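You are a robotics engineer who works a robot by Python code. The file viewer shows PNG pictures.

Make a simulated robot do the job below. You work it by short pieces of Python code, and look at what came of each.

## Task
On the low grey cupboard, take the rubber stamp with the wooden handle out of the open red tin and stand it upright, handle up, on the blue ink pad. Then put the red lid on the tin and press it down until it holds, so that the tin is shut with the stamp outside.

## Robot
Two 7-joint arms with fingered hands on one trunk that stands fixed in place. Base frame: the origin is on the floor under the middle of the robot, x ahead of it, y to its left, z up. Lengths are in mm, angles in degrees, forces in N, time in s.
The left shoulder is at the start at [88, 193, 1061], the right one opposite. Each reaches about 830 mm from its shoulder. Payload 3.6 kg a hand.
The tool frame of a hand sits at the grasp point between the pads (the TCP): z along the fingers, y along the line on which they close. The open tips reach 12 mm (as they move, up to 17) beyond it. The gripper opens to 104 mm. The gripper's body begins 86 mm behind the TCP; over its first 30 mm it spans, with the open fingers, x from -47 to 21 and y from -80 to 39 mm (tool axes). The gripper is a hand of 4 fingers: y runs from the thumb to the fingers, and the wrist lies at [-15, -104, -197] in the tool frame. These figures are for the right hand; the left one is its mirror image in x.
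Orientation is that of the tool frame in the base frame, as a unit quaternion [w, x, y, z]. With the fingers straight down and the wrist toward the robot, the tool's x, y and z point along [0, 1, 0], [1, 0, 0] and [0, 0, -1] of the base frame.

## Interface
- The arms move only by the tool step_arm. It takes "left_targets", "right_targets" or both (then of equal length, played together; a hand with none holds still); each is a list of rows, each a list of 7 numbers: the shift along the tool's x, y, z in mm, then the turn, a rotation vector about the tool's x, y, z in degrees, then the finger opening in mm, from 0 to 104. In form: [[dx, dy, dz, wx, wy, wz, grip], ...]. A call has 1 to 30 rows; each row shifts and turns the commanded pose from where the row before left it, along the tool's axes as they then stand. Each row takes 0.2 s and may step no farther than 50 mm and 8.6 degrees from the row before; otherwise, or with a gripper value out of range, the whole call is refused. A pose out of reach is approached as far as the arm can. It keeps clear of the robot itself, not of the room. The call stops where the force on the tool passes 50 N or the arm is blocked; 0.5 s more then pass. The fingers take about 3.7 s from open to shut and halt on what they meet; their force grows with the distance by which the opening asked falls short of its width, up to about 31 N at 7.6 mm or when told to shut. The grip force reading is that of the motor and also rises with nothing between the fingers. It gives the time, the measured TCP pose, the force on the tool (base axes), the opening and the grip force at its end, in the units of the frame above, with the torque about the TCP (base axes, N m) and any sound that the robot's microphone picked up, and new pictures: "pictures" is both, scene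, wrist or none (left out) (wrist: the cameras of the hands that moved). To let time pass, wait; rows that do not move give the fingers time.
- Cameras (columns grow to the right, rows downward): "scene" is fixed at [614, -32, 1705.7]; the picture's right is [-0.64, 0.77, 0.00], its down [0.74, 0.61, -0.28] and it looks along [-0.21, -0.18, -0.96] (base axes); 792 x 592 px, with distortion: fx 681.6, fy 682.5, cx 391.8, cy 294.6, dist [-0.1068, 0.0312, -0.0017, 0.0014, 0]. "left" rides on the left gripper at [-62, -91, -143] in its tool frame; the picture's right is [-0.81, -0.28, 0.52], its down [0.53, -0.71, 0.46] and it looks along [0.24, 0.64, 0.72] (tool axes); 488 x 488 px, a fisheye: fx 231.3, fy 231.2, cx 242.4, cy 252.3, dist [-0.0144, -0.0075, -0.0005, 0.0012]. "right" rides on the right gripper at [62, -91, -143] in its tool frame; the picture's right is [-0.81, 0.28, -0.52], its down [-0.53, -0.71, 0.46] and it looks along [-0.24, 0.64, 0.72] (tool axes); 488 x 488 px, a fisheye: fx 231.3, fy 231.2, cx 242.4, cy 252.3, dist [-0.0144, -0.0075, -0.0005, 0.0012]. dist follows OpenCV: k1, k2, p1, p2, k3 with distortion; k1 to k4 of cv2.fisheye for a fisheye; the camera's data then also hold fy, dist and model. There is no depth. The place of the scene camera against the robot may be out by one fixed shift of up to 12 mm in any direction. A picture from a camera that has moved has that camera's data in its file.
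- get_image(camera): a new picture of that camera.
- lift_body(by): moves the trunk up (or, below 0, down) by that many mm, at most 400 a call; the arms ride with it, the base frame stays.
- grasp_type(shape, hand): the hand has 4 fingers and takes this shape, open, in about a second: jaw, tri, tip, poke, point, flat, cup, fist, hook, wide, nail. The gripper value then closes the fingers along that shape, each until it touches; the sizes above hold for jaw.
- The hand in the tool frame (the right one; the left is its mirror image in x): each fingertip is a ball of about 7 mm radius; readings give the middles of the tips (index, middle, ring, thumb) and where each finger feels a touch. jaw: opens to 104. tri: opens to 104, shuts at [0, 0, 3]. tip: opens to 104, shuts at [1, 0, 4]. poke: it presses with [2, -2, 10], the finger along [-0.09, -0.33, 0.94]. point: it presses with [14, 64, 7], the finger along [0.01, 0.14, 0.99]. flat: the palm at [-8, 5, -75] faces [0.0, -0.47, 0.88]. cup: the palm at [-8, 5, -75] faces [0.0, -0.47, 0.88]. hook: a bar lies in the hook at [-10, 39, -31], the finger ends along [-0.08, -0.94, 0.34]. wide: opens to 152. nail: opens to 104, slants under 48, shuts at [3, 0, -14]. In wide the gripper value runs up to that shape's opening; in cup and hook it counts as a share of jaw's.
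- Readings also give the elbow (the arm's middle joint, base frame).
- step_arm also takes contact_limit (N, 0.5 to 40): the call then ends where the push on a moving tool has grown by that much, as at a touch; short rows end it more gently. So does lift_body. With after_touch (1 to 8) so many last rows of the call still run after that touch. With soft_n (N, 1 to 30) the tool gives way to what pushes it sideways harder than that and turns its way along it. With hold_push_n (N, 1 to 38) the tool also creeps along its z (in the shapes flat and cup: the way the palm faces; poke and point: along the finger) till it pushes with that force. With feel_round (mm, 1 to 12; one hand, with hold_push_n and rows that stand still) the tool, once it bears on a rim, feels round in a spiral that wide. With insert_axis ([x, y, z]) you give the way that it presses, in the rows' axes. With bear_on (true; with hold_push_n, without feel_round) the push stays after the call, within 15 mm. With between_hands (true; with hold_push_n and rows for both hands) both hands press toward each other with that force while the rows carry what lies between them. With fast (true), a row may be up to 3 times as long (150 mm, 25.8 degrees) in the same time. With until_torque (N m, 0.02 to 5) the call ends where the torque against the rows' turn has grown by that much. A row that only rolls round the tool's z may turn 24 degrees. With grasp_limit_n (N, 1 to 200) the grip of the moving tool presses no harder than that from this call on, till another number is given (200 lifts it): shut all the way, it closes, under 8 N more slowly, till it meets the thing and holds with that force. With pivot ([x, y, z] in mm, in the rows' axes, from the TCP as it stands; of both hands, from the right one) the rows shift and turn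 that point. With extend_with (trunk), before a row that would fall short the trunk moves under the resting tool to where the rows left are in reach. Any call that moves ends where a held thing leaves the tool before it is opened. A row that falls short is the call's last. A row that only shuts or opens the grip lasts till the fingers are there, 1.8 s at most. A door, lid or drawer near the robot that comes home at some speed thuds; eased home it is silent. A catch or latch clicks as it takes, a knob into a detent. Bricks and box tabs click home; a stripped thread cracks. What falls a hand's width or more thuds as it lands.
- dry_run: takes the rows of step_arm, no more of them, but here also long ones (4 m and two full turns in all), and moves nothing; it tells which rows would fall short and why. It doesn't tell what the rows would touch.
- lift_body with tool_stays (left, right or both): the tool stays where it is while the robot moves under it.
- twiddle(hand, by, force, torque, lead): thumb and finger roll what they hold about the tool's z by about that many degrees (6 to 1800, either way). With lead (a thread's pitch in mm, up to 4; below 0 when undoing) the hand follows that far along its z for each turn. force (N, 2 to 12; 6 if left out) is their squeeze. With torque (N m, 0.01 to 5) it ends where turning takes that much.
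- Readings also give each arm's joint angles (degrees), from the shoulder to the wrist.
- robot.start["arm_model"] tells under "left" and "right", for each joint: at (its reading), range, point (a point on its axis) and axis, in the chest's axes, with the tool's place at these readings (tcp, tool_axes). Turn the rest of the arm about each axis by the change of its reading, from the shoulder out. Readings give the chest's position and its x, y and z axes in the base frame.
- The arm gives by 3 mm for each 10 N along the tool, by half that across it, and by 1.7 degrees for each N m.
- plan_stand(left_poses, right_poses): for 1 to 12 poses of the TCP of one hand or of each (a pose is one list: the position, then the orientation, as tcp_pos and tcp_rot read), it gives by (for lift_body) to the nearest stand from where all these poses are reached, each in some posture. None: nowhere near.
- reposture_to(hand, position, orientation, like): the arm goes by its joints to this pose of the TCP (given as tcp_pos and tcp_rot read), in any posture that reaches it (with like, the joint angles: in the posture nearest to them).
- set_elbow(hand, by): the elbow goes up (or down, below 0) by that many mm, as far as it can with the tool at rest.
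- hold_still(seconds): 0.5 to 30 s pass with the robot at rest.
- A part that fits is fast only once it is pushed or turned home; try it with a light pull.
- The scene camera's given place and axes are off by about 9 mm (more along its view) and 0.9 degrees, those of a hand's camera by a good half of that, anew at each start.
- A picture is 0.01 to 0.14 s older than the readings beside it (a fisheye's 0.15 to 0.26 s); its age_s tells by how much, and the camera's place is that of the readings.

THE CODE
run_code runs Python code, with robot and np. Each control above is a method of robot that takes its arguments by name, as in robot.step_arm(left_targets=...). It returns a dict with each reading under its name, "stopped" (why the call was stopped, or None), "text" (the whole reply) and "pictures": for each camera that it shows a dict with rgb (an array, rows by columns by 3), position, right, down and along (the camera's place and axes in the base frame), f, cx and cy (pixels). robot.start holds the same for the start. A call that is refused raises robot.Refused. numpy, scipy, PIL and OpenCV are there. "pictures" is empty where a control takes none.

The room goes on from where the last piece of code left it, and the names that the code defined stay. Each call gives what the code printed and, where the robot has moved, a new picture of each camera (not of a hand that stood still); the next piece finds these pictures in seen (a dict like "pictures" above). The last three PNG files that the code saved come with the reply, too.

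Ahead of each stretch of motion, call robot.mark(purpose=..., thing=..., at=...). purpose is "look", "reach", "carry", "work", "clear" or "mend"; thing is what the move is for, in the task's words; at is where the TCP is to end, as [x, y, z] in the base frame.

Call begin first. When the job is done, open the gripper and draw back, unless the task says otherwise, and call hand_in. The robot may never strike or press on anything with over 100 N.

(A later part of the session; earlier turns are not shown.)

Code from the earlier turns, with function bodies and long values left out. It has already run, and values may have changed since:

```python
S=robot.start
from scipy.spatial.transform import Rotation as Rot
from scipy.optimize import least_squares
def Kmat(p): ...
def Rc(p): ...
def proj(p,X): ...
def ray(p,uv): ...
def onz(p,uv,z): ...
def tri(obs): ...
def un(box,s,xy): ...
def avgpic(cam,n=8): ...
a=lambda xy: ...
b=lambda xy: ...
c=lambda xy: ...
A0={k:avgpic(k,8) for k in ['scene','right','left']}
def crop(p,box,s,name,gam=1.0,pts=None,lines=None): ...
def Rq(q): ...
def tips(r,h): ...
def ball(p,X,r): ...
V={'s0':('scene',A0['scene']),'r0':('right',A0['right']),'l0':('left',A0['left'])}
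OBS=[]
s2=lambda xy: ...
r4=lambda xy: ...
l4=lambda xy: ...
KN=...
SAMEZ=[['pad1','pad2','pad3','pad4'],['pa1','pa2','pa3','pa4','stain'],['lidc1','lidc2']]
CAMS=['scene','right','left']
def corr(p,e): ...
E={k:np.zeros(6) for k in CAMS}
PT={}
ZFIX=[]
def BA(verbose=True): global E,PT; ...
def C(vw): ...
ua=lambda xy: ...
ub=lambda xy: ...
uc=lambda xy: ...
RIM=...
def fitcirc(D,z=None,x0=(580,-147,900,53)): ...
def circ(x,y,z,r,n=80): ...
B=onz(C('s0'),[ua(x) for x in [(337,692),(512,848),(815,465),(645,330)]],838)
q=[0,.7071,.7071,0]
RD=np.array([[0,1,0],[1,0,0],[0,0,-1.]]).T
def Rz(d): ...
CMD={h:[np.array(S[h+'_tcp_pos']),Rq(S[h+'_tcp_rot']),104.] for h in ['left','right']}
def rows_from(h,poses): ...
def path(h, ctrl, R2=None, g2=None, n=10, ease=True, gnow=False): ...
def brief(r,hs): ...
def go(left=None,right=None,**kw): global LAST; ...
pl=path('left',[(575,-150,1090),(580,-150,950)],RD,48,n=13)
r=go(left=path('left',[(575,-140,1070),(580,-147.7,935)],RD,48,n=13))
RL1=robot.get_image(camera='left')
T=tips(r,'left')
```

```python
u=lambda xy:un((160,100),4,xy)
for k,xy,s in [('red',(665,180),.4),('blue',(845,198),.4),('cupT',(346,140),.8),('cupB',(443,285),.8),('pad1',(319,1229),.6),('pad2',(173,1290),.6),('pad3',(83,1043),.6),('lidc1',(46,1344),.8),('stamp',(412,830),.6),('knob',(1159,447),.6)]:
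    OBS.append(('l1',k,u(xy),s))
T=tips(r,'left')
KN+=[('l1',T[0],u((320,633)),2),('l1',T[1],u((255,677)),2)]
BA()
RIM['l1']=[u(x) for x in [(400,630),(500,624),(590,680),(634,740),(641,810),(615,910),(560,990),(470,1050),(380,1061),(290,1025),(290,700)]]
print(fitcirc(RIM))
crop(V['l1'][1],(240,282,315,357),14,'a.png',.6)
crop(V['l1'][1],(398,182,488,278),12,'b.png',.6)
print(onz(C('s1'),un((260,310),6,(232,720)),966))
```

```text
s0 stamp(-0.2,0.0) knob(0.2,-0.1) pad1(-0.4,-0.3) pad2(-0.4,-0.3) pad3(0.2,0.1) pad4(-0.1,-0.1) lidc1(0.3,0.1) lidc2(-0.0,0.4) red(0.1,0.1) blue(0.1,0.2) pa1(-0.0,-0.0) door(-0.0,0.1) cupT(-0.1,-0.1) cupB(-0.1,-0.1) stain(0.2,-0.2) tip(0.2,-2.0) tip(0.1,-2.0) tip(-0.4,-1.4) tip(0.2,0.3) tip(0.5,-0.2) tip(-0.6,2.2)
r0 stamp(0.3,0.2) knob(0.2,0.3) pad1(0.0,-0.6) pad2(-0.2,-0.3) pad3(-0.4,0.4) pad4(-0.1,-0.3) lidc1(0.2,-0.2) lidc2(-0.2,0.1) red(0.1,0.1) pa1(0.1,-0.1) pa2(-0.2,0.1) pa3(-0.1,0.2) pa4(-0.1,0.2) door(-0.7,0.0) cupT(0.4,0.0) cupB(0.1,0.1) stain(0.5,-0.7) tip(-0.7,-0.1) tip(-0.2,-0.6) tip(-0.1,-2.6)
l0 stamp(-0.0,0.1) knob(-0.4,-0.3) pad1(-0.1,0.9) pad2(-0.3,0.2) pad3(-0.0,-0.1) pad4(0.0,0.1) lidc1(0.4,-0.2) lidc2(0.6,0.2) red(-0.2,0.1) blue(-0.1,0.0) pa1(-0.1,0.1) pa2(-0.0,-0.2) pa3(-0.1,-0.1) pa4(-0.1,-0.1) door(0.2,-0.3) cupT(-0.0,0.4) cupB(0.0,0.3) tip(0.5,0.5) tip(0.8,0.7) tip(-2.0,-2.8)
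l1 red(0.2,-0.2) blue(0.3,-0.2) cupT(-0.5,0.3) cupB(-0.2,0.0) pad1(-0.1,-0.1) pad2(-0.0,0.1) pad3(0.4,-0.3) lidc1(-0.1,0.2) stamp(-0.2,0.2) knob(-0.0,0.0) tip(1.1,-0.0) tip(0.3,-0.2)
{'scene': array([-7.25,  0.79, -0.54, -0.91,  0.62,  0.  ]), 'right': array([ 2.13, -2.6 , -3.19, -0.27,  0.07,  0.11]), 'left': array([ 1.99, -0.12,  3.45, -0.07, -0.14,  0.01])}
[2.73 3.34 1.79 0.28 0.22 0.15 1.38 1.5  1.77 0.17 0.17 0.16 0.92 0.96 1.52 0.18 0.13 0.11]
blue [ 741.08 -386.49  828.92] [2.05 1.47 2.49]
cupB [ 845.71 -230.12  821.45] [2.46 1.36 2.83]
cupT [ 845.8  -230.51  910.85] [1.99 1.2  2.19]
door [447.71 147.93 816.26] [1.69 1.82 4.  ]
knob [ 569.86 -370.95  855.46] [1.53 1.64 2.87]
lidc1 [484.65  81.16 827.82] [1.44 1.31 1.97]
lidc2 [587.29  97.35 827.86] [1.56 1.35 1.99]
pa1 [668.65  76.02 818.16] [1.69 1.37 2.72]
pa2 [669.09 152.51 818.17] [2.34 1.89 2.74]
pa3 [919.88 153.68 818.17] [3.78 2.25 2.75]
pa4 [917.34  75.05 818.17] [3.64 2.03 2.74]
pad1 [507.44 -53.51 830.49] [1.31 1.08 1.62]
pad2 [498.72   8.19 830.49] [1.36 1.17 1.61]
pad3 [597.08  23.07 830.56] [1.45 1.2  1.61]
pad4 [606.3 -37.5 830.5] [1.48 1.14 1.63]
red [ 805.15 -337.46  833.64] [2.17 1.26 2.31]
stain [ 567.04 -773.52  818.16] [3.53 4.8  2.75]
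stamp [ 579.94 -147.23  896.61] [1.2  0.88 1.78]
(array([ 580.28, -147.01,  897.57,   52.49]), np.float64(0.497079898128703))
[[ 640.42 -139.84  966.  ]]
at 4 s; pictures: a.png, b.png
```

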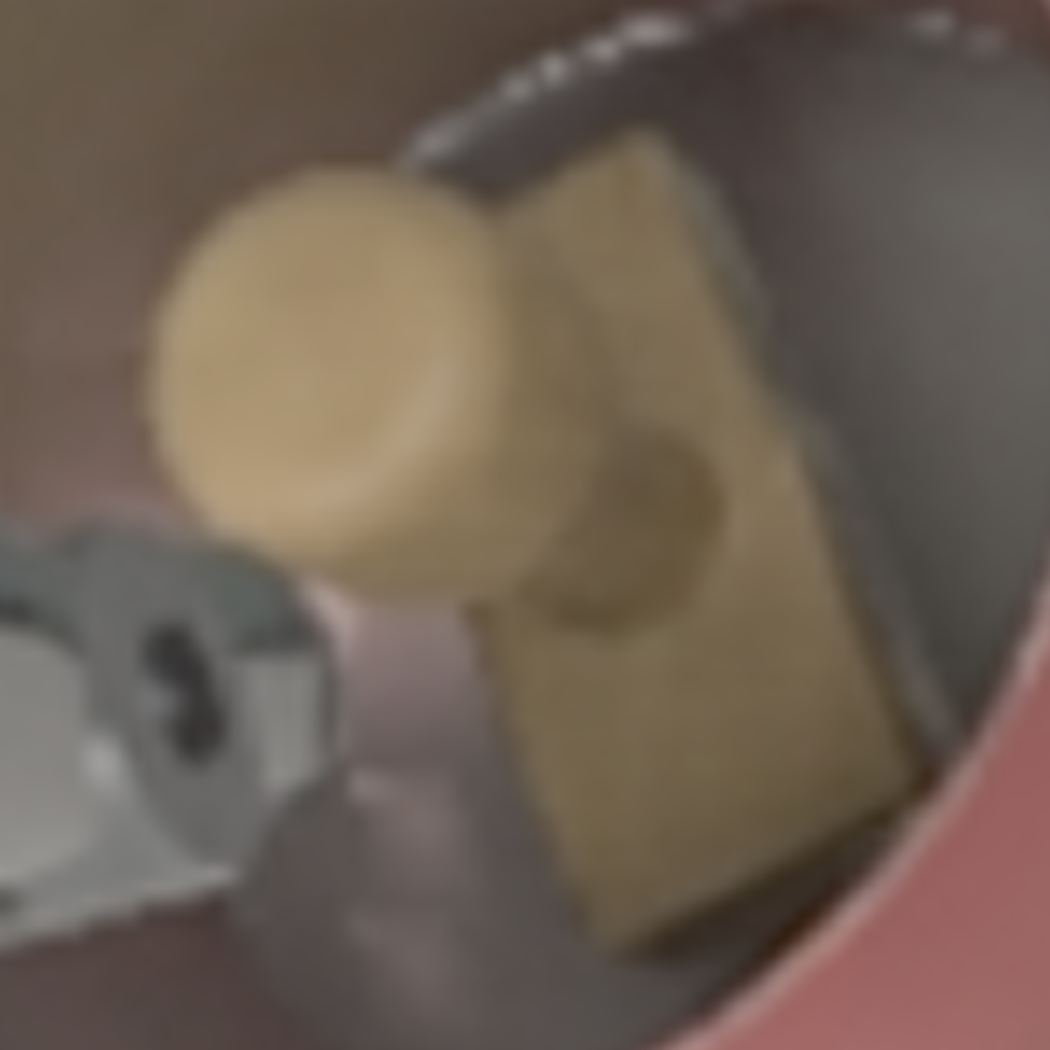

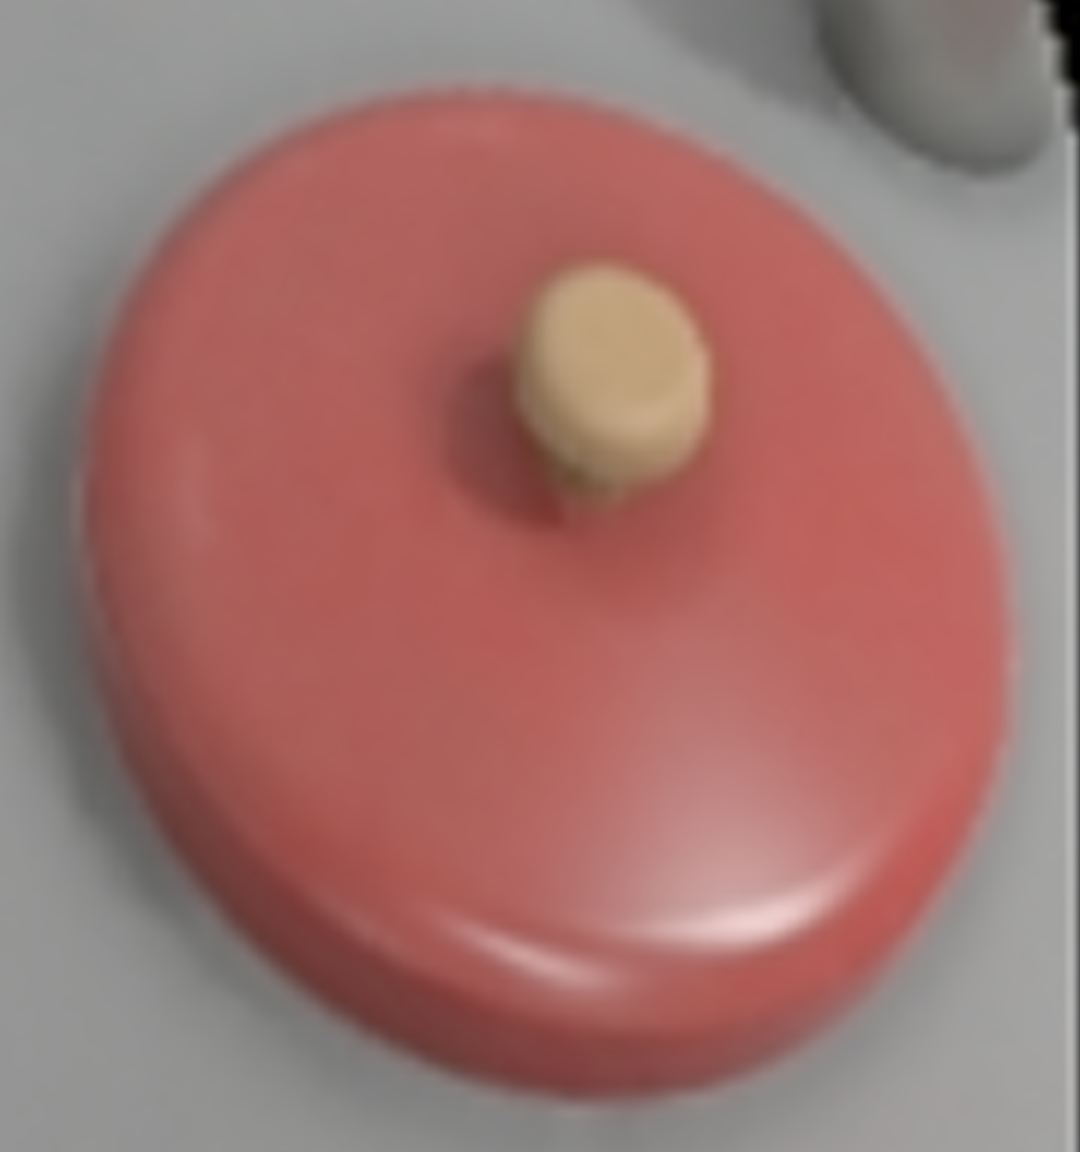

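```python
cl=C('l1')
crop(V['l1'][1],(240,282,315,357),14,'a.png',.6,lines=[proj(cl,circ(580,-147.2,z,rr)) for z,rr in [(896.6,9.5),(893,13),(872,13),(842,8.5)]])
crop(V['l1'][1],(398,182,488,278),12,'b.png',.6,lines=[proj(cl,circ(569.9,-371,z,rr)) for z,rr in [(855.5,8),(846,10),(836,5),(818.2,55),(830,55)]])
crop(A0['scene'],(168,236,268,336),10,'c.png',.6,lines=[proj(C('s0'),circ(569.9,-371,z,rr)) for z,rr in [(855.5,8),(846,10),(818.2,55),(830,55)]])
```

```text
at 4 s; pictures: a.png, b.png, c.png
```

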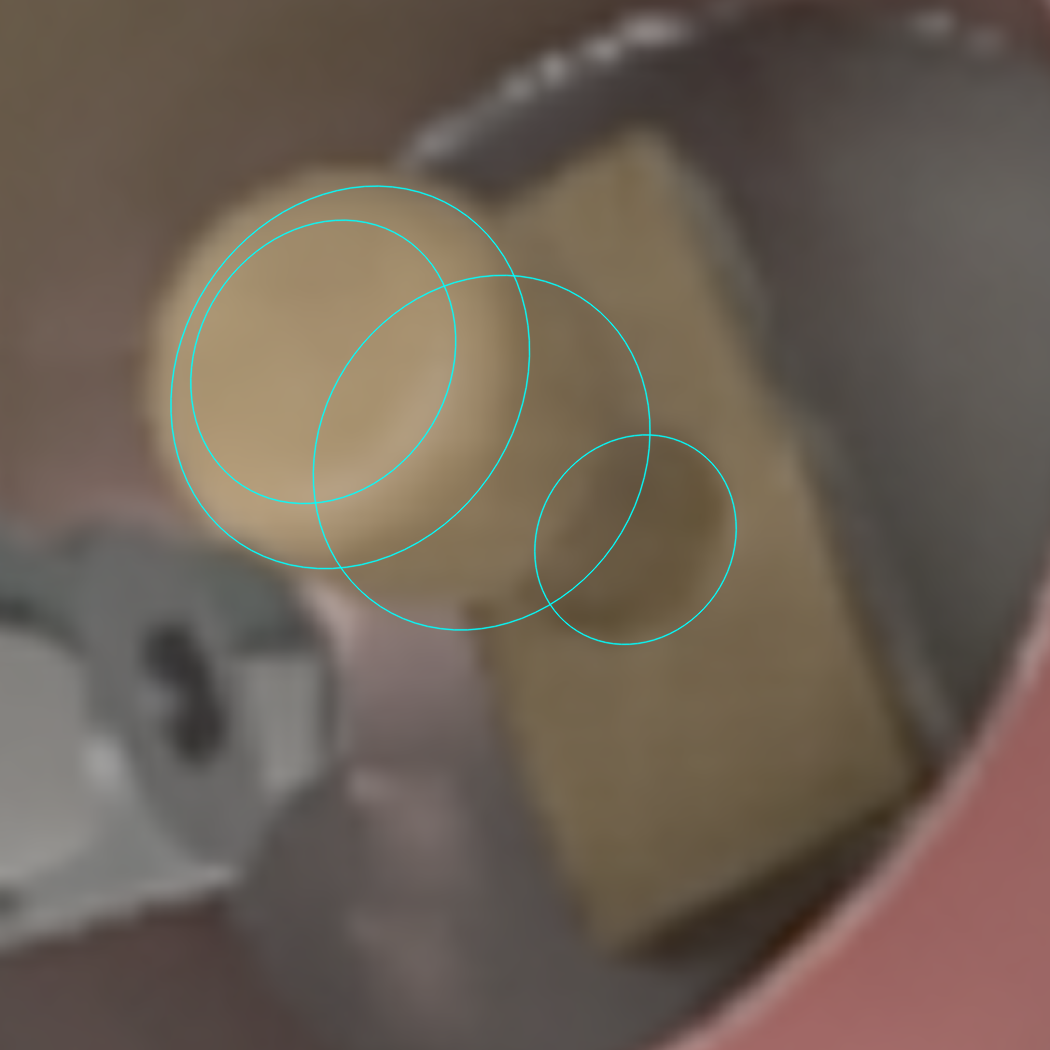

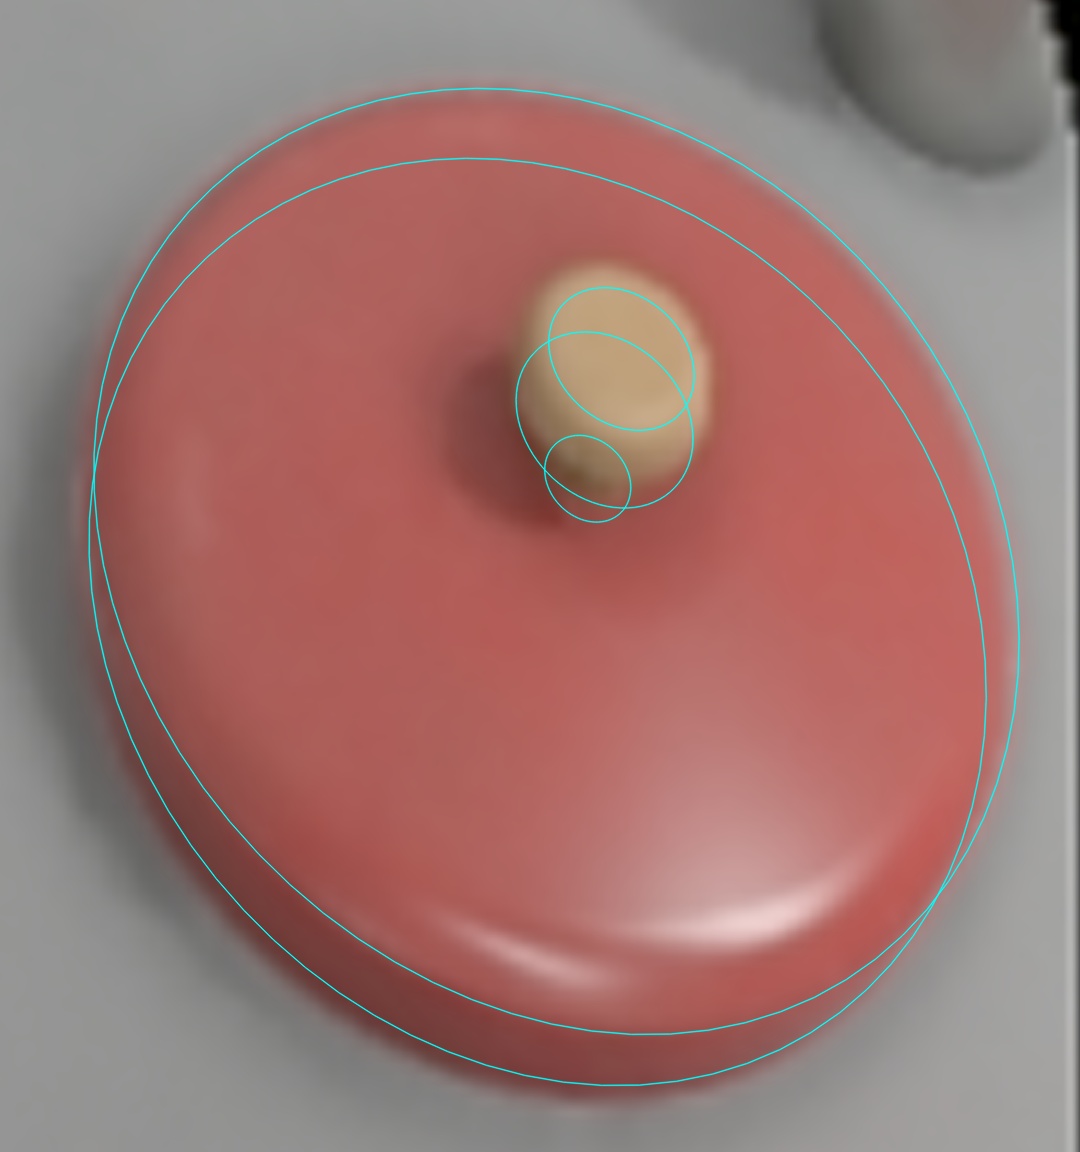

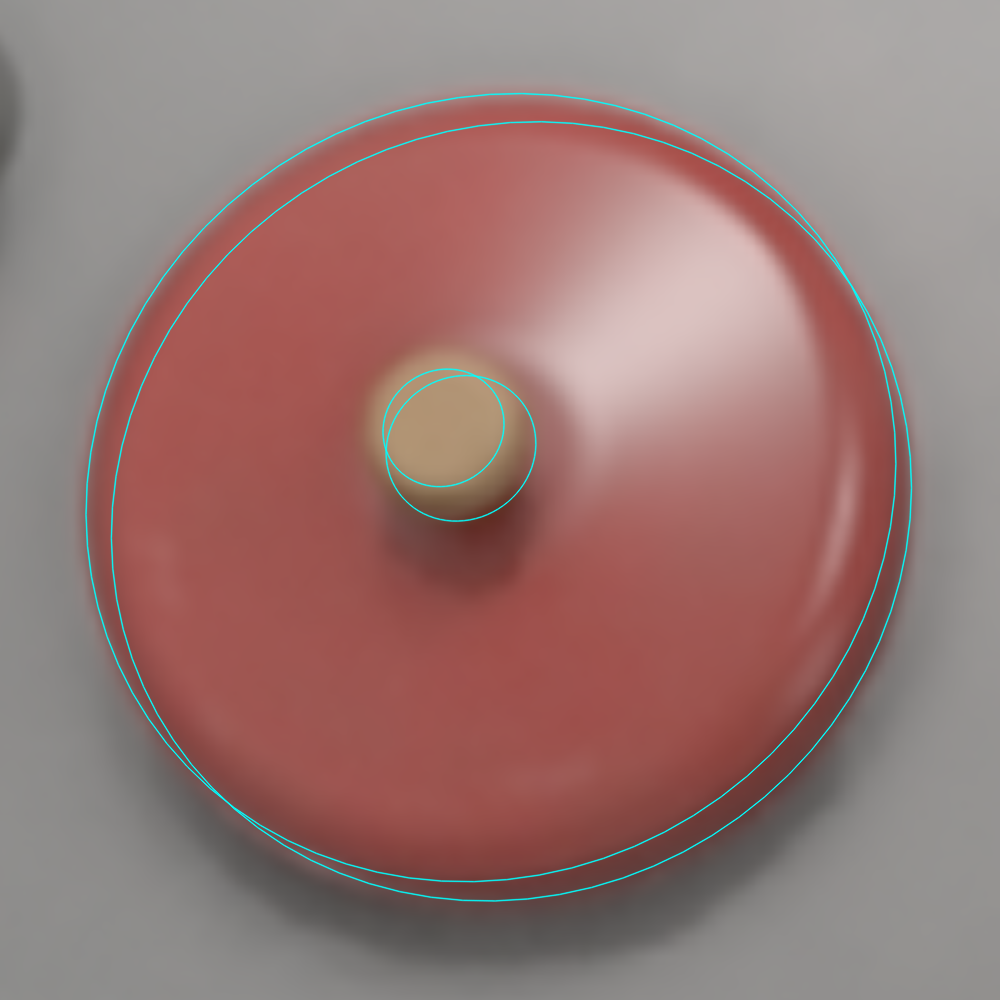

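```python
robot.mark(purpose='reach',thing='rubber stamp',at=[579,-147,886.5])
r=go(left=path('left',[(579,-147,886.5)],RD,40,n=5,gnow=True),contact_limit=4)
if not r['stopped']:
    r=go(left=[[CMD['left'][0],RD,0.]],grasp_limit_n=12); print(r['text'])
```

```text
t 6.3 stopped: None
left {'tcp_pos': [576.0, -147.3, 887.6], 'tcp_rot': [0.0, 0.707, 0.707, 0.001], 'wrist_force': [-0.9, 0.7, 1.2], 'moment': [0.03, -0.04, 0.0], 'finger_gap': 39.8, 'grasp_force': 0.2, 'shape': 'tri', 'fingertips': [[-8.0, 27.1, 3.2], [8.4, 26.7, 4.5], [25.1, -6.7, -55.3], [0.1, -28.1, 3.1]], 'touch': [None, [10.0, 50.8, -13.3], None, None], 'joint angles': [129.6, -2.9, -91.7, 77.9, 58.4, -83.7, 83.1], 'elbow': [396.0, 147.5, 1085.9]}
left joints allow a turn about the tool's z of [110.0, -40.0]
trunk travel left (down, up) [-290.0, 246.0]
chest position [71.1, 1.2, 1071.5]
chest axes [[0.8216, 0.0, -0.57], [0.0, 1.0, 0.0], [0.57, 0.0, 0.8216]]
t 8.0 stopped: None
left {'tcp_pos': [576.2, -147.2, 887.3], 'tcp_rot': [0.0, 0.707, 0.707, 0.001], 'wrist_force': [0.1, -0.1, -0.8], 'mean force': [0.08, 0.02, 0.2], 'moment': [-0.01, -0.04, 0.01], 'finger_gap': 21.7, 'grasp_force': 8.5, 'shape': 'tri', 'fingertips': [[-7.6, 17.0, 4.4], [7.6, 17.0, 3.6], [25.2, -7.0, -60.0], [-0.6, -19.3, 1.5]], 'touch': [[-6.7, 11.0, 3.5], [5.3, 11.3, 2.6], None, [0.1, -12.3, 2.2]], 'joint angles': [129.6, -2.9, -91.7, 77.8, 58.4, -83.7, 83.0], 'elbow': [396.0, 147.5, 1085.9]}
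left joints allow a turn about the tool's z of [110.0, -40.0]
trunk travel left (down, up) [-290.0, 246.0]
chest position [71.2, 1.2, 1071.5]
chest axes [[0.8215, 0.0, -0.5702], [0.0, 1.0, 0.0], [0.5702, 0.0, 0.8215]]
clock: 8.0
left_tcp_pos: [576.2, -147.2, 887.3]
left_tcp_rot: [0.0, 0.707, 0.707, 0.001]
left_wrist_force: [0.1, -0.1, -0.8]
left_mean force: [0.08, 0.02, 0.2]
left_moment: [-0.01, -0.04, 0.01]
left_finger_gap: 21.7
left_grasp_force: 8.5
left_shape: tri
left_fingertips: [[-7.6, 17.0, 4.4], [7.6, 17.0, 3.6], [25.2, -7.0, -60.0], [-0.6, -19.3, 1.5]]
left_touch: [[-6.7, 11.0, 3.5], [5.3, 11.3, 2.6], -, [0.1, -12.3, 2.2]]
left_joint angles: [129.6, -2.9, -91.7, 77.8, 58.4, -83.7, 83.0]
left_elbow: [396.0, 147.5, 1085.9]
right_tcp_pos: [390.7, -284.0, 1156.8]
right_tcp_rot: [0.0, 0.707, 0.707, 0.0]
right_wrist_force: [0.4, 0.7, -0.2]
right_mean force: [-0.17, -0.11, -0.05]
right_moment: [0.0, -0.03, -0.03]
right_finger_gap: 103.9
right_grasp_force: 0.0
right_shape: jaw
right_fingertips: [[5.9, 57.8, 2.7], [-11.4, 59.0, 4.2], [-27.9, 58.6, -0.2], [0.0, -58.9, 2.3]]
right_joint angles: [150.0, 67.6, -53.3, 115.6, -82.5, 115.2, -131.8]
right_elbow: [209.5, -470.9, 1138.1]
left joints allow a turn about the tool's z of: [110.0, -40.0]
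trunk travel left (down, up): [-290.0, 246.0]
chest position: [71.2, 1.2, 1071.5]
chest axes: [[0.8215, 0.0, -0.5702], [0.0, 1.0, 0.0], [0.5702, 0.0, 0.8215]]
at 8 s; pictures: scene, left
```

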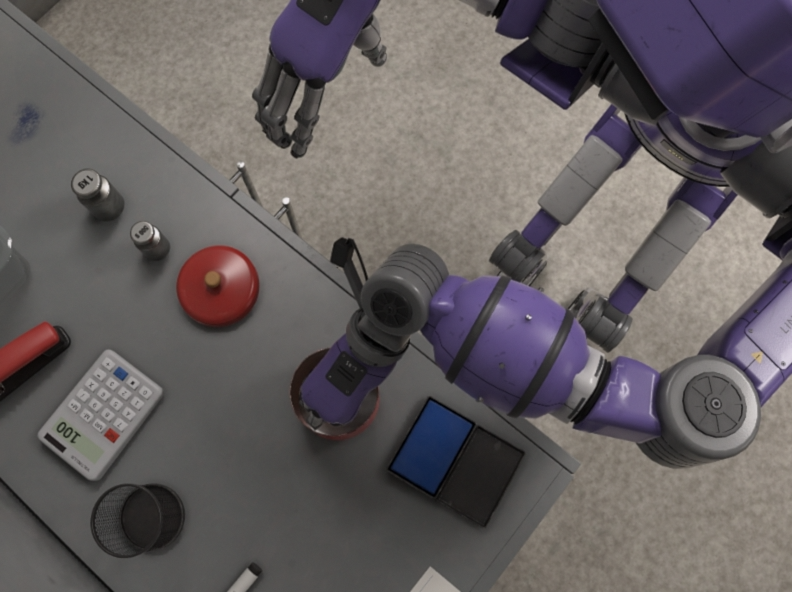

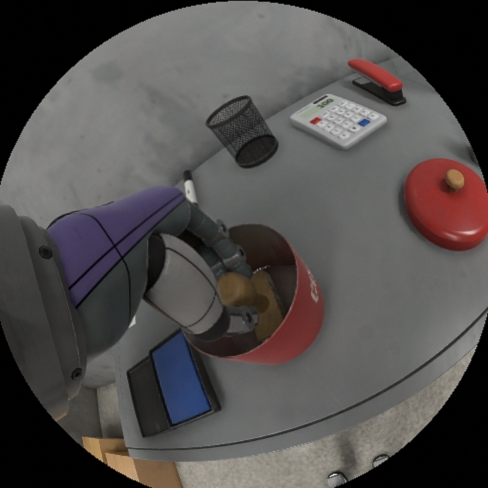

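```python
V['l2']=('left',avgpic('left',6)); V['s2']=('scene',avgpic('scene',4))
print(V['l0'][1]['position']-S['left_tcp_pos'],V['l1'][1]['position'],V['l2'][1]['position'],V['l2'][1]['position']-r['left_tcp_pos'])
for v in ['l0','l1','l2']: print((V[v][1]['along']*100),V[v][1]['right']*100)
T=tips(r,'left'); RG=r
crop(V['l2'][1],(130,80,488,440),4,'a.png',.7,pts=proj(C('l2'),list(PT.values())),lines=[ball(C('l2'),x,7) for x in T]+[proj(C('l2'),circ(580.3,-147,897.6,52.5))])
crop(V['s2'][1],(280,338,392,450),8,'b.png',.6,lines=[proj(C('s2'),circ(580.3,-147,897.6,52.5))])
```

```text
[-92.2 -61.1 142.8] [ 488.  -208.2 1078.2] [ 486.1 -207.6 1030.3] [-90.1 -60.4 143. ]
[ 64.36  24.33 -72.57] [-27.56 -81.09 -51.63]
[ 64.4   24.5  -72.48] [-27.5  -80.99 -51.81]
[ 64.46  24.44 -72.44] [-27.44 -81.05 -51.75]
at 8 s; pictures: a.png, b.png
```

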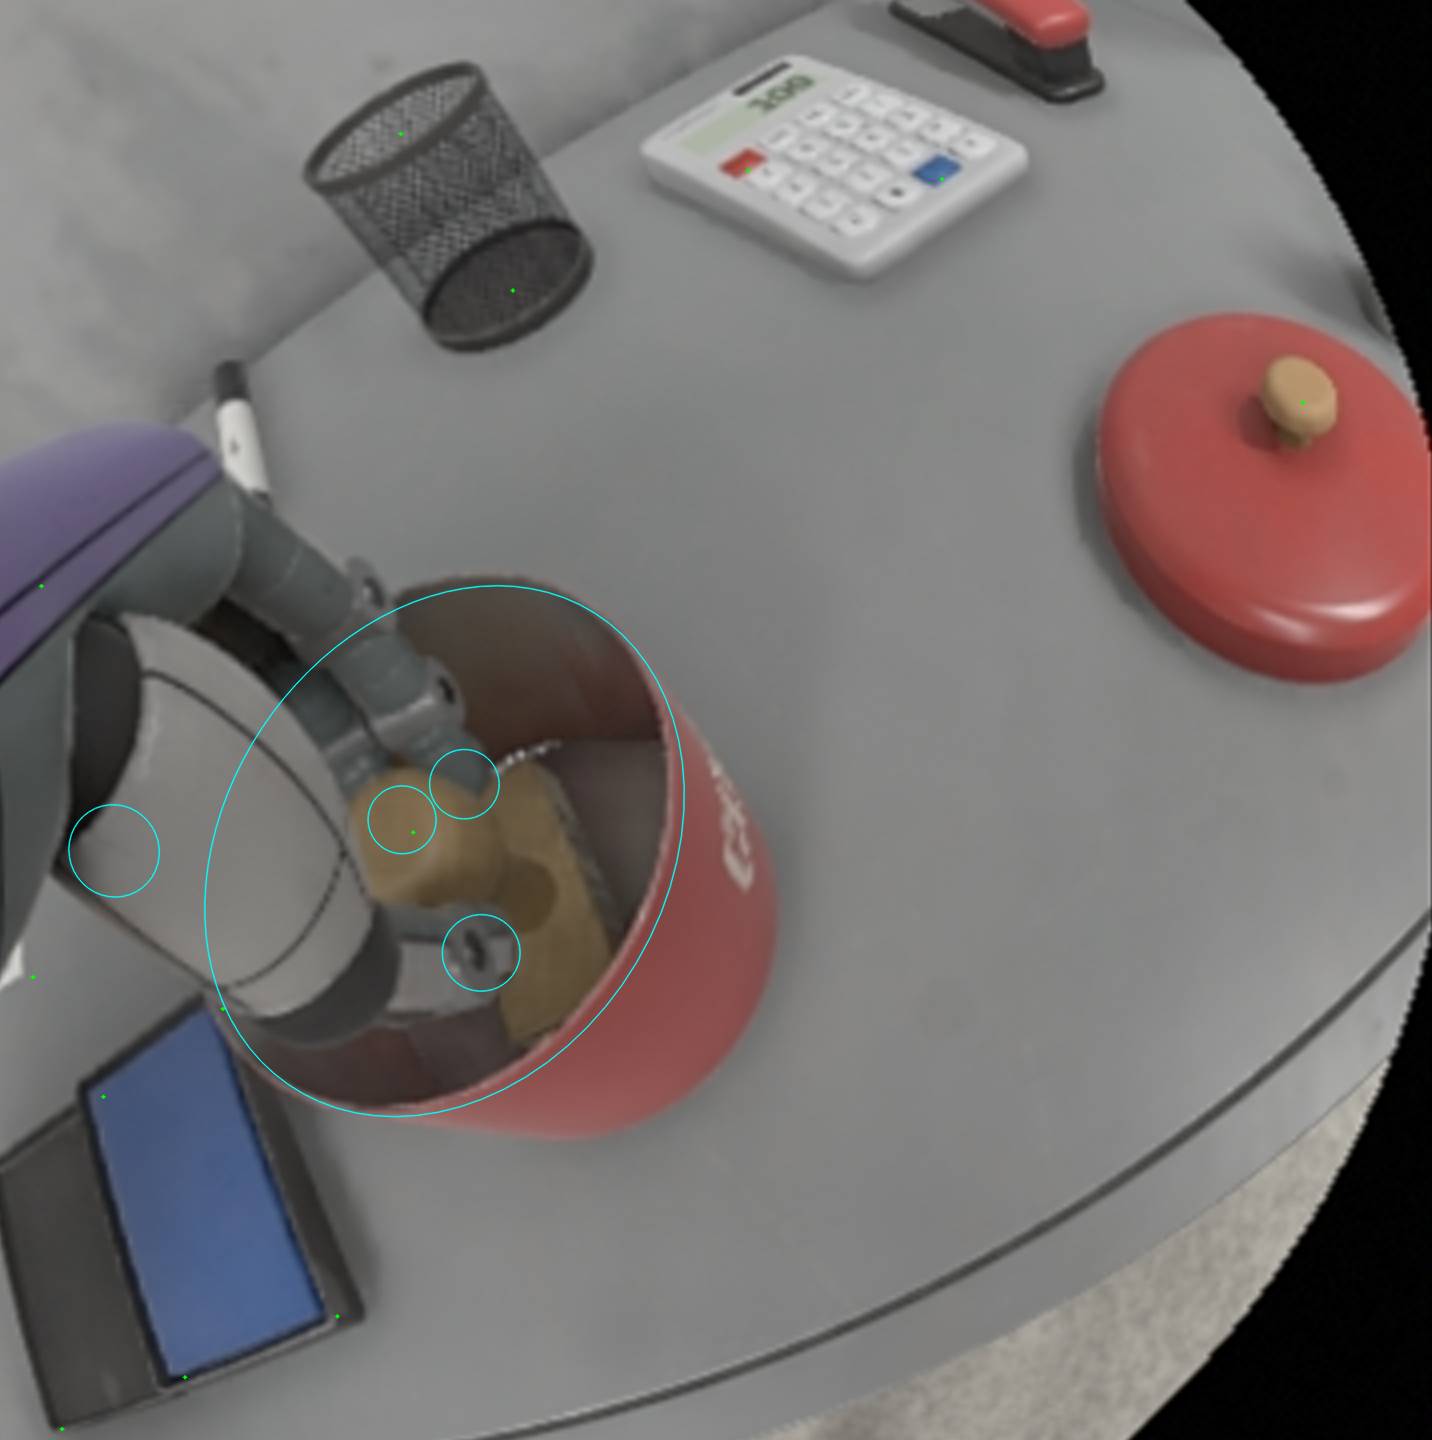

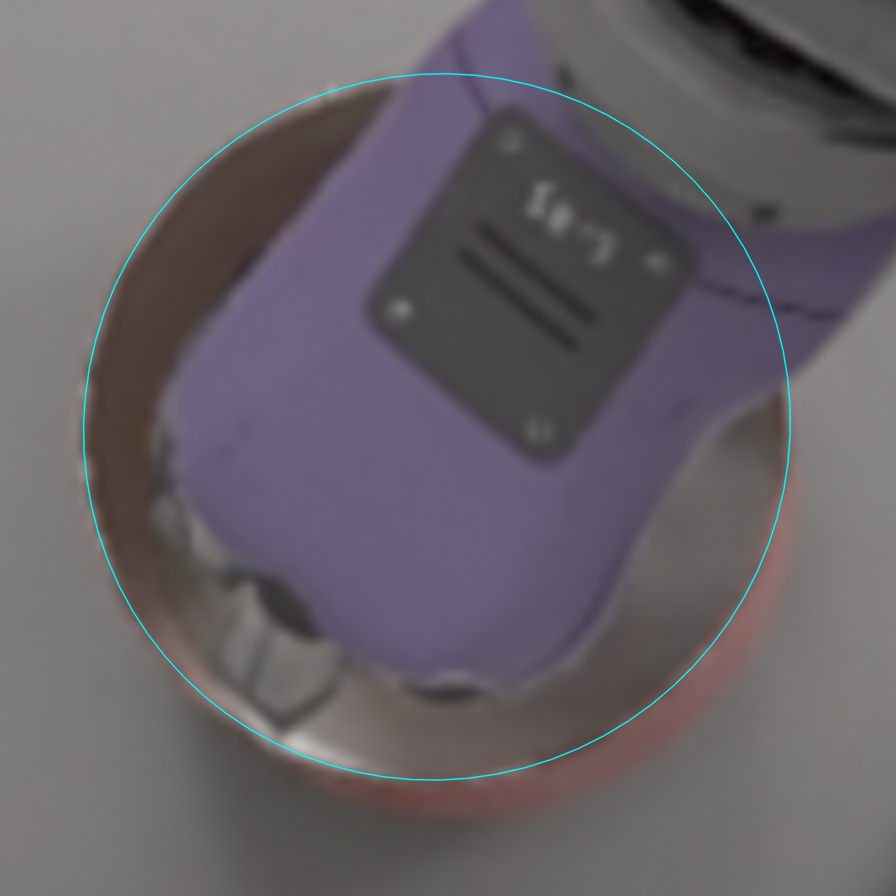

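```python
u=lambda xy:un((130,80),4,xy)
for k,xy,s in [('red',(743,163),.4),('blue',(937,170),.4),('cupT',(393,126),1.),('cupB',(509,284),1.),('pad1',(324,1316),.6),('pad2',(171,1378),.6),('pad3',(90,1093),.6),('pad4',(206,1006),.8),('lidc1',(53,1430),.8),('knob',(1301,387),.8)]:
    OBS.append(('l2',k,u(xy),s))
T=tips(r,'left'); KN+=[('l2',T[0],u((462,778)),2.5)]
DV={}
def BA(verbose=True):
    global E,PT,DV
    names=sorted({o[1] for o in OBS if sum(q[1]==o[1] for q in OBS)>1})
    vs=[v for v in V if V[v][0]!='scene' and any(o[0]==v for o in OBS)]; n0=18+6*len(vs)
    x0=np.r_[np.concatenate([E[k] for k in CAMS]),np.zeros(6*len(vs)),np.concatenate([tri([(C(o[0]),o[2]) for o in OBS if o[1]==n])[0] for n in names])]
    sig={'scene':[7,7,10,.6,.6,.6],'right':[3,3,3.5,.33,.33,.33],'left':[3,3,3.5,.33,.33,.33]}
    def res(x,show=False):
        e={k:x[6*i:6*i+6] for i,k in enumerate(CAMS)}; X=dict(zip(names,x[n0:].reshape(-1,3))); dv=dict(zip(vs,x[18:n0].reshape(-1,6)))
        r=[]
        for vw,(cn,p) in V.items():
            oo=[(o[1],X[o[1]],o[2],o[3]) for o in OBS if o[0]==vw and o[1] in X]+[('tip',o[1],o[2],o[3]) for o in KN if o[0]==vw]
            if not oo: continue
            q=corr(p,e[cn]+dv.get(vw,0))
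            d=proj(q,[o[1] for o in oo])-np.array([o[2] for o in oo])
            r.append((d/np.array([o[3] for o in oo])[:,None]).ravel())
            if show: print(vw,' '.join('%s(%.1f,%.1f)'%(o[0],*dd) for o,dd in zip(oo,d)))
        for k in CAMS: r.append(e[k]/sig[k])
        for v in vs: r.append(dv[v]/[1.3,1.3,1.3,.1,.1,.1])
        for g in SAMEZ:
            z=np.array([X[n][2] for n in g if n in X]); r.append((z-z.mean())/.3)
        for n,z,s in ZFIX: r.append([(X[n][2]-z)/s])
        return np.concatenate(r)
    sol=least_squares(res,x0,loss='soft_l1',f_scale=2)
    x=sol.x; E={k:x[6*i:6*i+6] for i,k in enumerate(CAMS)}; PT=dict(zip(names,x[n0:].reshape(-1,3))); DV=dict(zip(vs,x[18:n0].reshape(-1,6)))
    sd=np.sqrt(np.diag(np.linalg.inv(sol.jac.T@sol.jac)))
    if verbose:
        res(x,True); print(E)
        for v in vs: print(v,Rc(V[v][1])@DV[v][:3],DV[v][3:])
        for i,n in enumerate(names): print(n,PT[n],sd[n0+3*i:n0+3+3*i])
def C(vw): return corr(V[vw][1],E[V[vw][0]]+DV.get(vw,0))
BA(); print(fitcirc(RIM))
```

```text
s0 stamp(-0.1,0.1) knob(0.3,-0.0) pad1(-0.5,-0.3) pad2(-0.4,-0.3) pad3(0.2,0.0) pad4(0.2,0.0) lidc1(0.2,0.1) lidc2(-0.1,0.4) red(0.1,0.1) blue(0.1,0.2) pa1(0.0,-0.1) door(-0.1,0.1) cupT(-0.1,-0.1) cupB(-0.2,-0.1) stain(0.2,-0.1) tip(-0.1,-1.8) tip(-0.1,-1.8) tip(-0.7,-1.2) tip(0.3,0.5) tip(0.6,0.0) tip(-0.4,2.1)
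r0 stamp(0.3,0.2) knob(0.3,0.2) pad1(0.1,-0.7) pad2(-0.2,-0.4) pad3(-0.4,0.2) pad4(-0.2,-0.4) lidc1(0.2,-0.1) lidc2(-0.2,0.2) red(0.2,0.1) pa1(0.2,-0.1) pa2(-0.2,0.1) pa3(-0.2,0.3) pa4(-0.1,0.3) door(-0.7,0.0) cupT(0.4,0.0) cupB(0.1,0.2) stain(0.5,-0.4) tip(-0.9,0.4) tip(-0.5,-0.1) tip(-0.2,-2.2)
l0 stamp(0.1,0.0) knob(-0.3,-0.4) pad1(0.0,0.8) pad2(-0.2,0.2) pad3(-0.0,-0.3) pad4(-0.1,0.1) lidc1(0.4,-0.1) lidc2(0.6,0.2) red(-0.1,0.0) blue(-0.0,-0.0) pa1(-0.1,0.1) pa2(-0.0,-0.2) pa3(-0.1,-0.2) pa4(-0.2,-0.2) door(0.1,-0.2) cupT(0.0,0.3) cupB(0.1,0.2) tip(0.3,-0.0) tip(0.5,0.2) tip(-1.9,-2.6)
l1 red(0.1,-0.1) blue(0.2,-0.2) cupT(-0.5,0.4) cupB(-0.1,0.2) pad1(-0.2,-0.1) pad2(-0.3,0.2) pad3(0.0,-0.3) lidc1(0.0,0.4) stamp(-0.1,0.1) knob(-0.2,-0.2) tip(1.7,0.4) tip(1.0,0.2)
l2 red(-0.1,-0.0) blue(0.0,0.0) cupT(0.0,0.1) cupB(-0.5,0.0) pad1(0.1,0.0) pad2(0.1,-0.2) pad3(0.2,0.1) pad4(0.9,-0.2) lidc1(-0.3,-0.3) knob(0.2,0.5) tip(-2.2,-0.1)
{'scene': array([-6.02,  2.39, -0.24, -0.76,  0.52,  0.04]), 'right': array([ 1.69, -2.63, -3.05, -0.26,  0.15,  0.04]), 'left': array([ 1.62,  0.58,  3.91,  0.02,  0.08, -0.11])}
r0 [0.16 0.09 0.65] [-0.02  0.01  0.  ]
l0 [ 0.46  0.24 -0.23] [-0.02 -0.03 -0.02]
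l1 [-0.06  0.06  1.75] [ 0.02 -0.    0.  ]
l2 [-0.33 -0.51 -2.18] [0.01 0.04 0.01]
blue [ 740.25 -386.52  831.47] [2.25 1.62 2.77]
cupB [ 844.89 -230.87  822.78] [2.74 1.45 3.04]
cupT [ 844.87 -230.71  912.43] [2.26 1.27 2.37]
door [447.78 146.54 817.22] [1.67 1.98 4.29]
knob [ 569.48 -370.69  858.33] [1.64 1.7  2.93]
lidc1 [484.52  80.06 828.29] [1.44 1.45 2.37]
lidc2 [587.02  96.23 828.35] [1.64 1.5  2.4 ]
pa1 [668.04  74.77 819.49] [1.86 1.52 3.13]
pa2 [668.16 150.77 819.5 ] [2.46 2.13 3.15]
pa3 [917.74 151.86 819.5 ] [4.12 2.54 3.15]
pa4 [915.49  73.68 819.51] [4.01 2.22 3.15]
pad1 [507.35 -54.35 832.22] [1.33 1.09 2.12]
pad2 [498.58   7.14 832.22] [1.36 1.25 2.12]
pad3 [596.7   21.92 832.28] [1.53 1.28 2.12]
pad4 [605.82 -38.07 832.29] [1.55 1.17 2.12]
red [ 804.24 -337.74  835.68] [2.42 1.45 2.67]
stain [ 566.6  -774.56  819.5 ] [3.67 5.2  3.15]
stamp [ 579.62 -147.52  898.02] [1.3  0.89 2.04]
(array([ 580.01, -147.35,  898.81,   52.36]), np.float64(0.48124722008728676))
at 8 s; pictures: none, as the robot has not moved
```

```python
ctrl=[(579,-147,1020),(579,-147,1020),(575,-130,1020),(552,-16,1020),(552,-16,990),(552,-16,908)]
fine=path('left',ctrl,Rz(8.6)@RD,0,n=200)
worst=1e9
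for p,R,g in fine:
    M=R@RD.T
    for cx,cy in [(30,14),(30,-14),(-30,14),(-30,-14),(0,14),(0,-14)]:
        q=p+M@np.array([cx,cy,-67.]); dr=abs(np.hypot(q[0]-581,q[1]+147.4)-52.4); worst=min(worst,np.hypot(dr,max(0,q[2]-899)))
print('clearance',worst)
pl=path('left',ctrl,Rz(8.6)@RD,0,n=16); print(np.array([p[0] for p in pl]))
if worst>10:
    robot.mark(purpose='carry',thing='rubber stamp',at=[552,-16,898])
    r=go(left=pl)
    V['l3']=('left',avgpic('left',6)); V['s3']=('scene',avgpic('scene',6)); V['r3']=('right',avgpic('right',4))
    crop(V['l3'][1],(160,180,400,400),5,'a.png',.7,pts=proj(C('l3'),list(PT.values())))
```

```text
clearance 16.588695240980762
[[ 579.   -147.    895.69]
 [ 579.   -146.99  909.09]
 [ 578.98 -146.93  926.08]
 [ 578.92 -146.66  946.08]
 [ 578.7  -145.62  968.45]
 [ 577.79 -141.4   992.19]
 [ 574.37 -125.13 1010.25]
 [ 569.17 -100.06 1013.55]
 [ 564.    -74.92 1009.72]
 [ 559.25  -51.68 1000.81]
 [ 555.44  -32.96  986.17]
 [ 553.2   -21.91  966.97]
 [ 552.31  -17.51  947.53]
 [ 552.05  -16.25  930.59]
 [ 552.    -16.02  917.19]
 [ 552.    -16.    908.  ]]
t 11.6 stopped: None
left {'tcp_pos': [550.8, -14.5, 908.0], 'tcp_rot': [-0.001, 0.653, 0.757, -0.002], 'wrist_force': [0.0, 0.9, -0.7], 'moment': [0.02, 0.0, -0.01], 'finger_gap': 20.9, 'grasp_force': 10.0, 'shape': 'tri', 'fingertips': [[-8.9, 15.7, 4.1], [8.5, 16.0, 4.3], [24.9, -3.8, -65.7], [-0.6, -19.3, 2.6]], 'touch': [[-5.8, 12.4, 2.0], [7.4, 12.1, 2.8], None, [0.6, -13.7, 2.2]], 'joint angles': [135.4, 19.1, -93.9, 103.9, 62.9, -89.4, 93.7], 'elbow': [389.2, 267.9, 1111.6]}
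left joints allow a turn about the tool's z of [170.0, -110.0]
trunk travel left (down, up) [-290.0, 246.0]
chest position [72.4, -1.2, 1071.3]
chest axes [[0.8212, 0.0, -0.5707], [0.0, 1.0, 0.0], [0.5707, 0.0, 0.8212]]
at 12 s; pictures: scene, left, a.png
```

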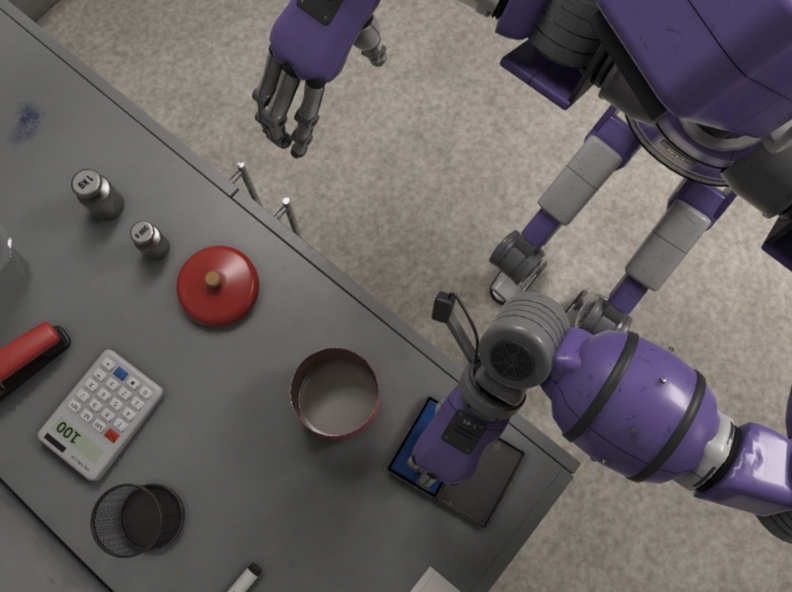

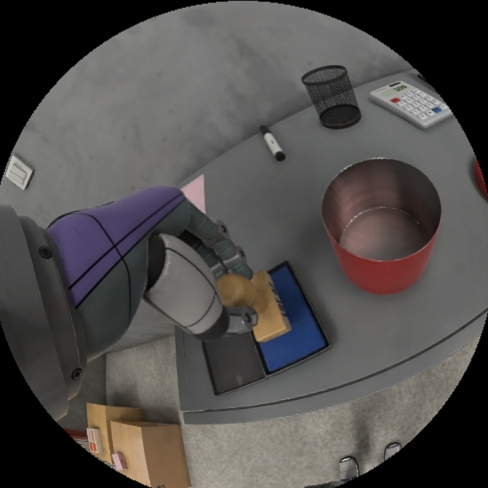

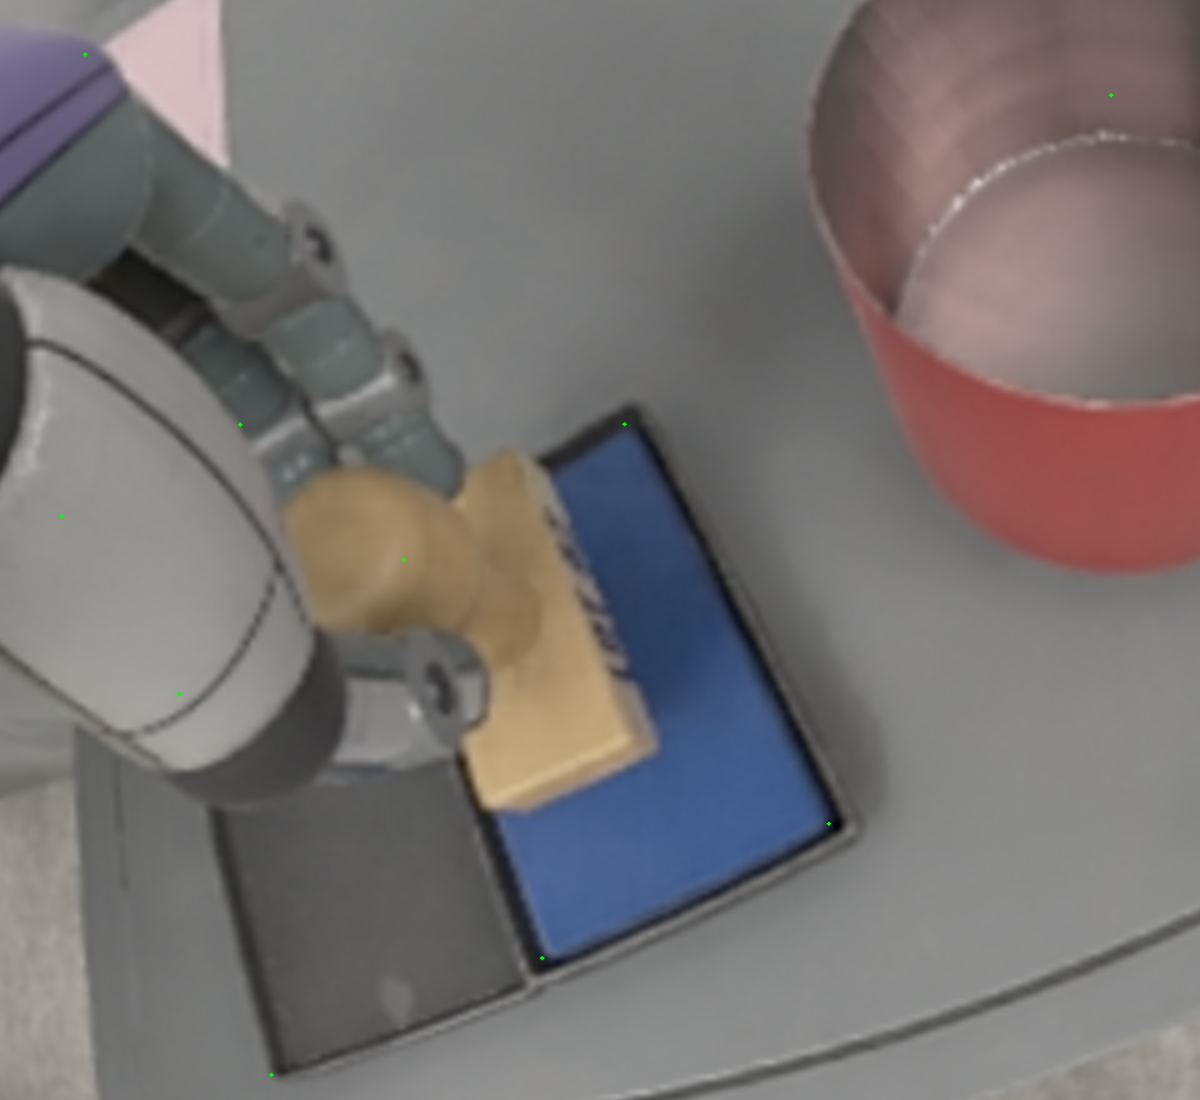

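```python
u=lambda xy:un((160,180),5,xy)
print(onz(C('l3'),[u(x) for x in [(515,450),(632,738),(487,806)]],843+21))
robot.mark(purpose='carry',thing='rubber stamp',at=[552,-16,897])
r=go(left=path('left',[(552,-16,890)],n=9,ease=False),contact_limit=2.5)
V['l4']=('left',avgpic('left',6))
crop(V['l4'][1],(160,180,400,400),5,'a.png',.7,pts=proj(C('l4'),list(PT.values())))
```

```text
[[590.85 -23.   864.  ]
 [527.32 -31.53 864.  ]
 [523.94  -2.52 864.  ]]
t 13.7 stopped: stopped in row 8 (left hand): the force on the tool changed by as much as was asked; the commanded pose now lies on the row's line, as far along as the tool got
left {'tcp_pos': [551.8, -14.7, 896.1], 'tcp_rot': [-0.001, 0.653, 0.757, -0.001], 'wrist_force': [0.7, 0.5, 0.2], 'moment': [-0.02, 0.0, 0.06], 'finger_gap': 20.0, 'grasp_force': 10.9, 'shape': 'tri', 'fingertips': [[-8.2, 14.8, 3.3], [8.5, 16.0, 4.3], [24.9, -3.8, -65.7], [-0.8, -18.9, 2.6]], 'touch': [[-7.0, 11.1, 3.2], [7.2, 12.1, 1.1], None, [-0.3, -13.4, 3.1]], 'joint angles': [134.1, 19.2, -94.5, 104.0, 61.5, -88.9, 94.2], 'elbow': [391.1, 266.6, 1107.1]}
left joints allow a turn about the tool's z of [170.0, -110.0]
trunk travel left (down, up) [-289.0, 247.0]
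chest position [72.2, -1.2, 1071.3]
chest axes [[0.8213, 0.0, -0.5706], [0.0, 1.0, 0.0], [0.5706, 0.0, 0.8213]]
stopped in row 8 (left hand) the force on the tool changed by as much as was asked; the commanded pose now lies on the row's line, as far along as the tool got
at 14 s; pictures: scene, left, a.png
```

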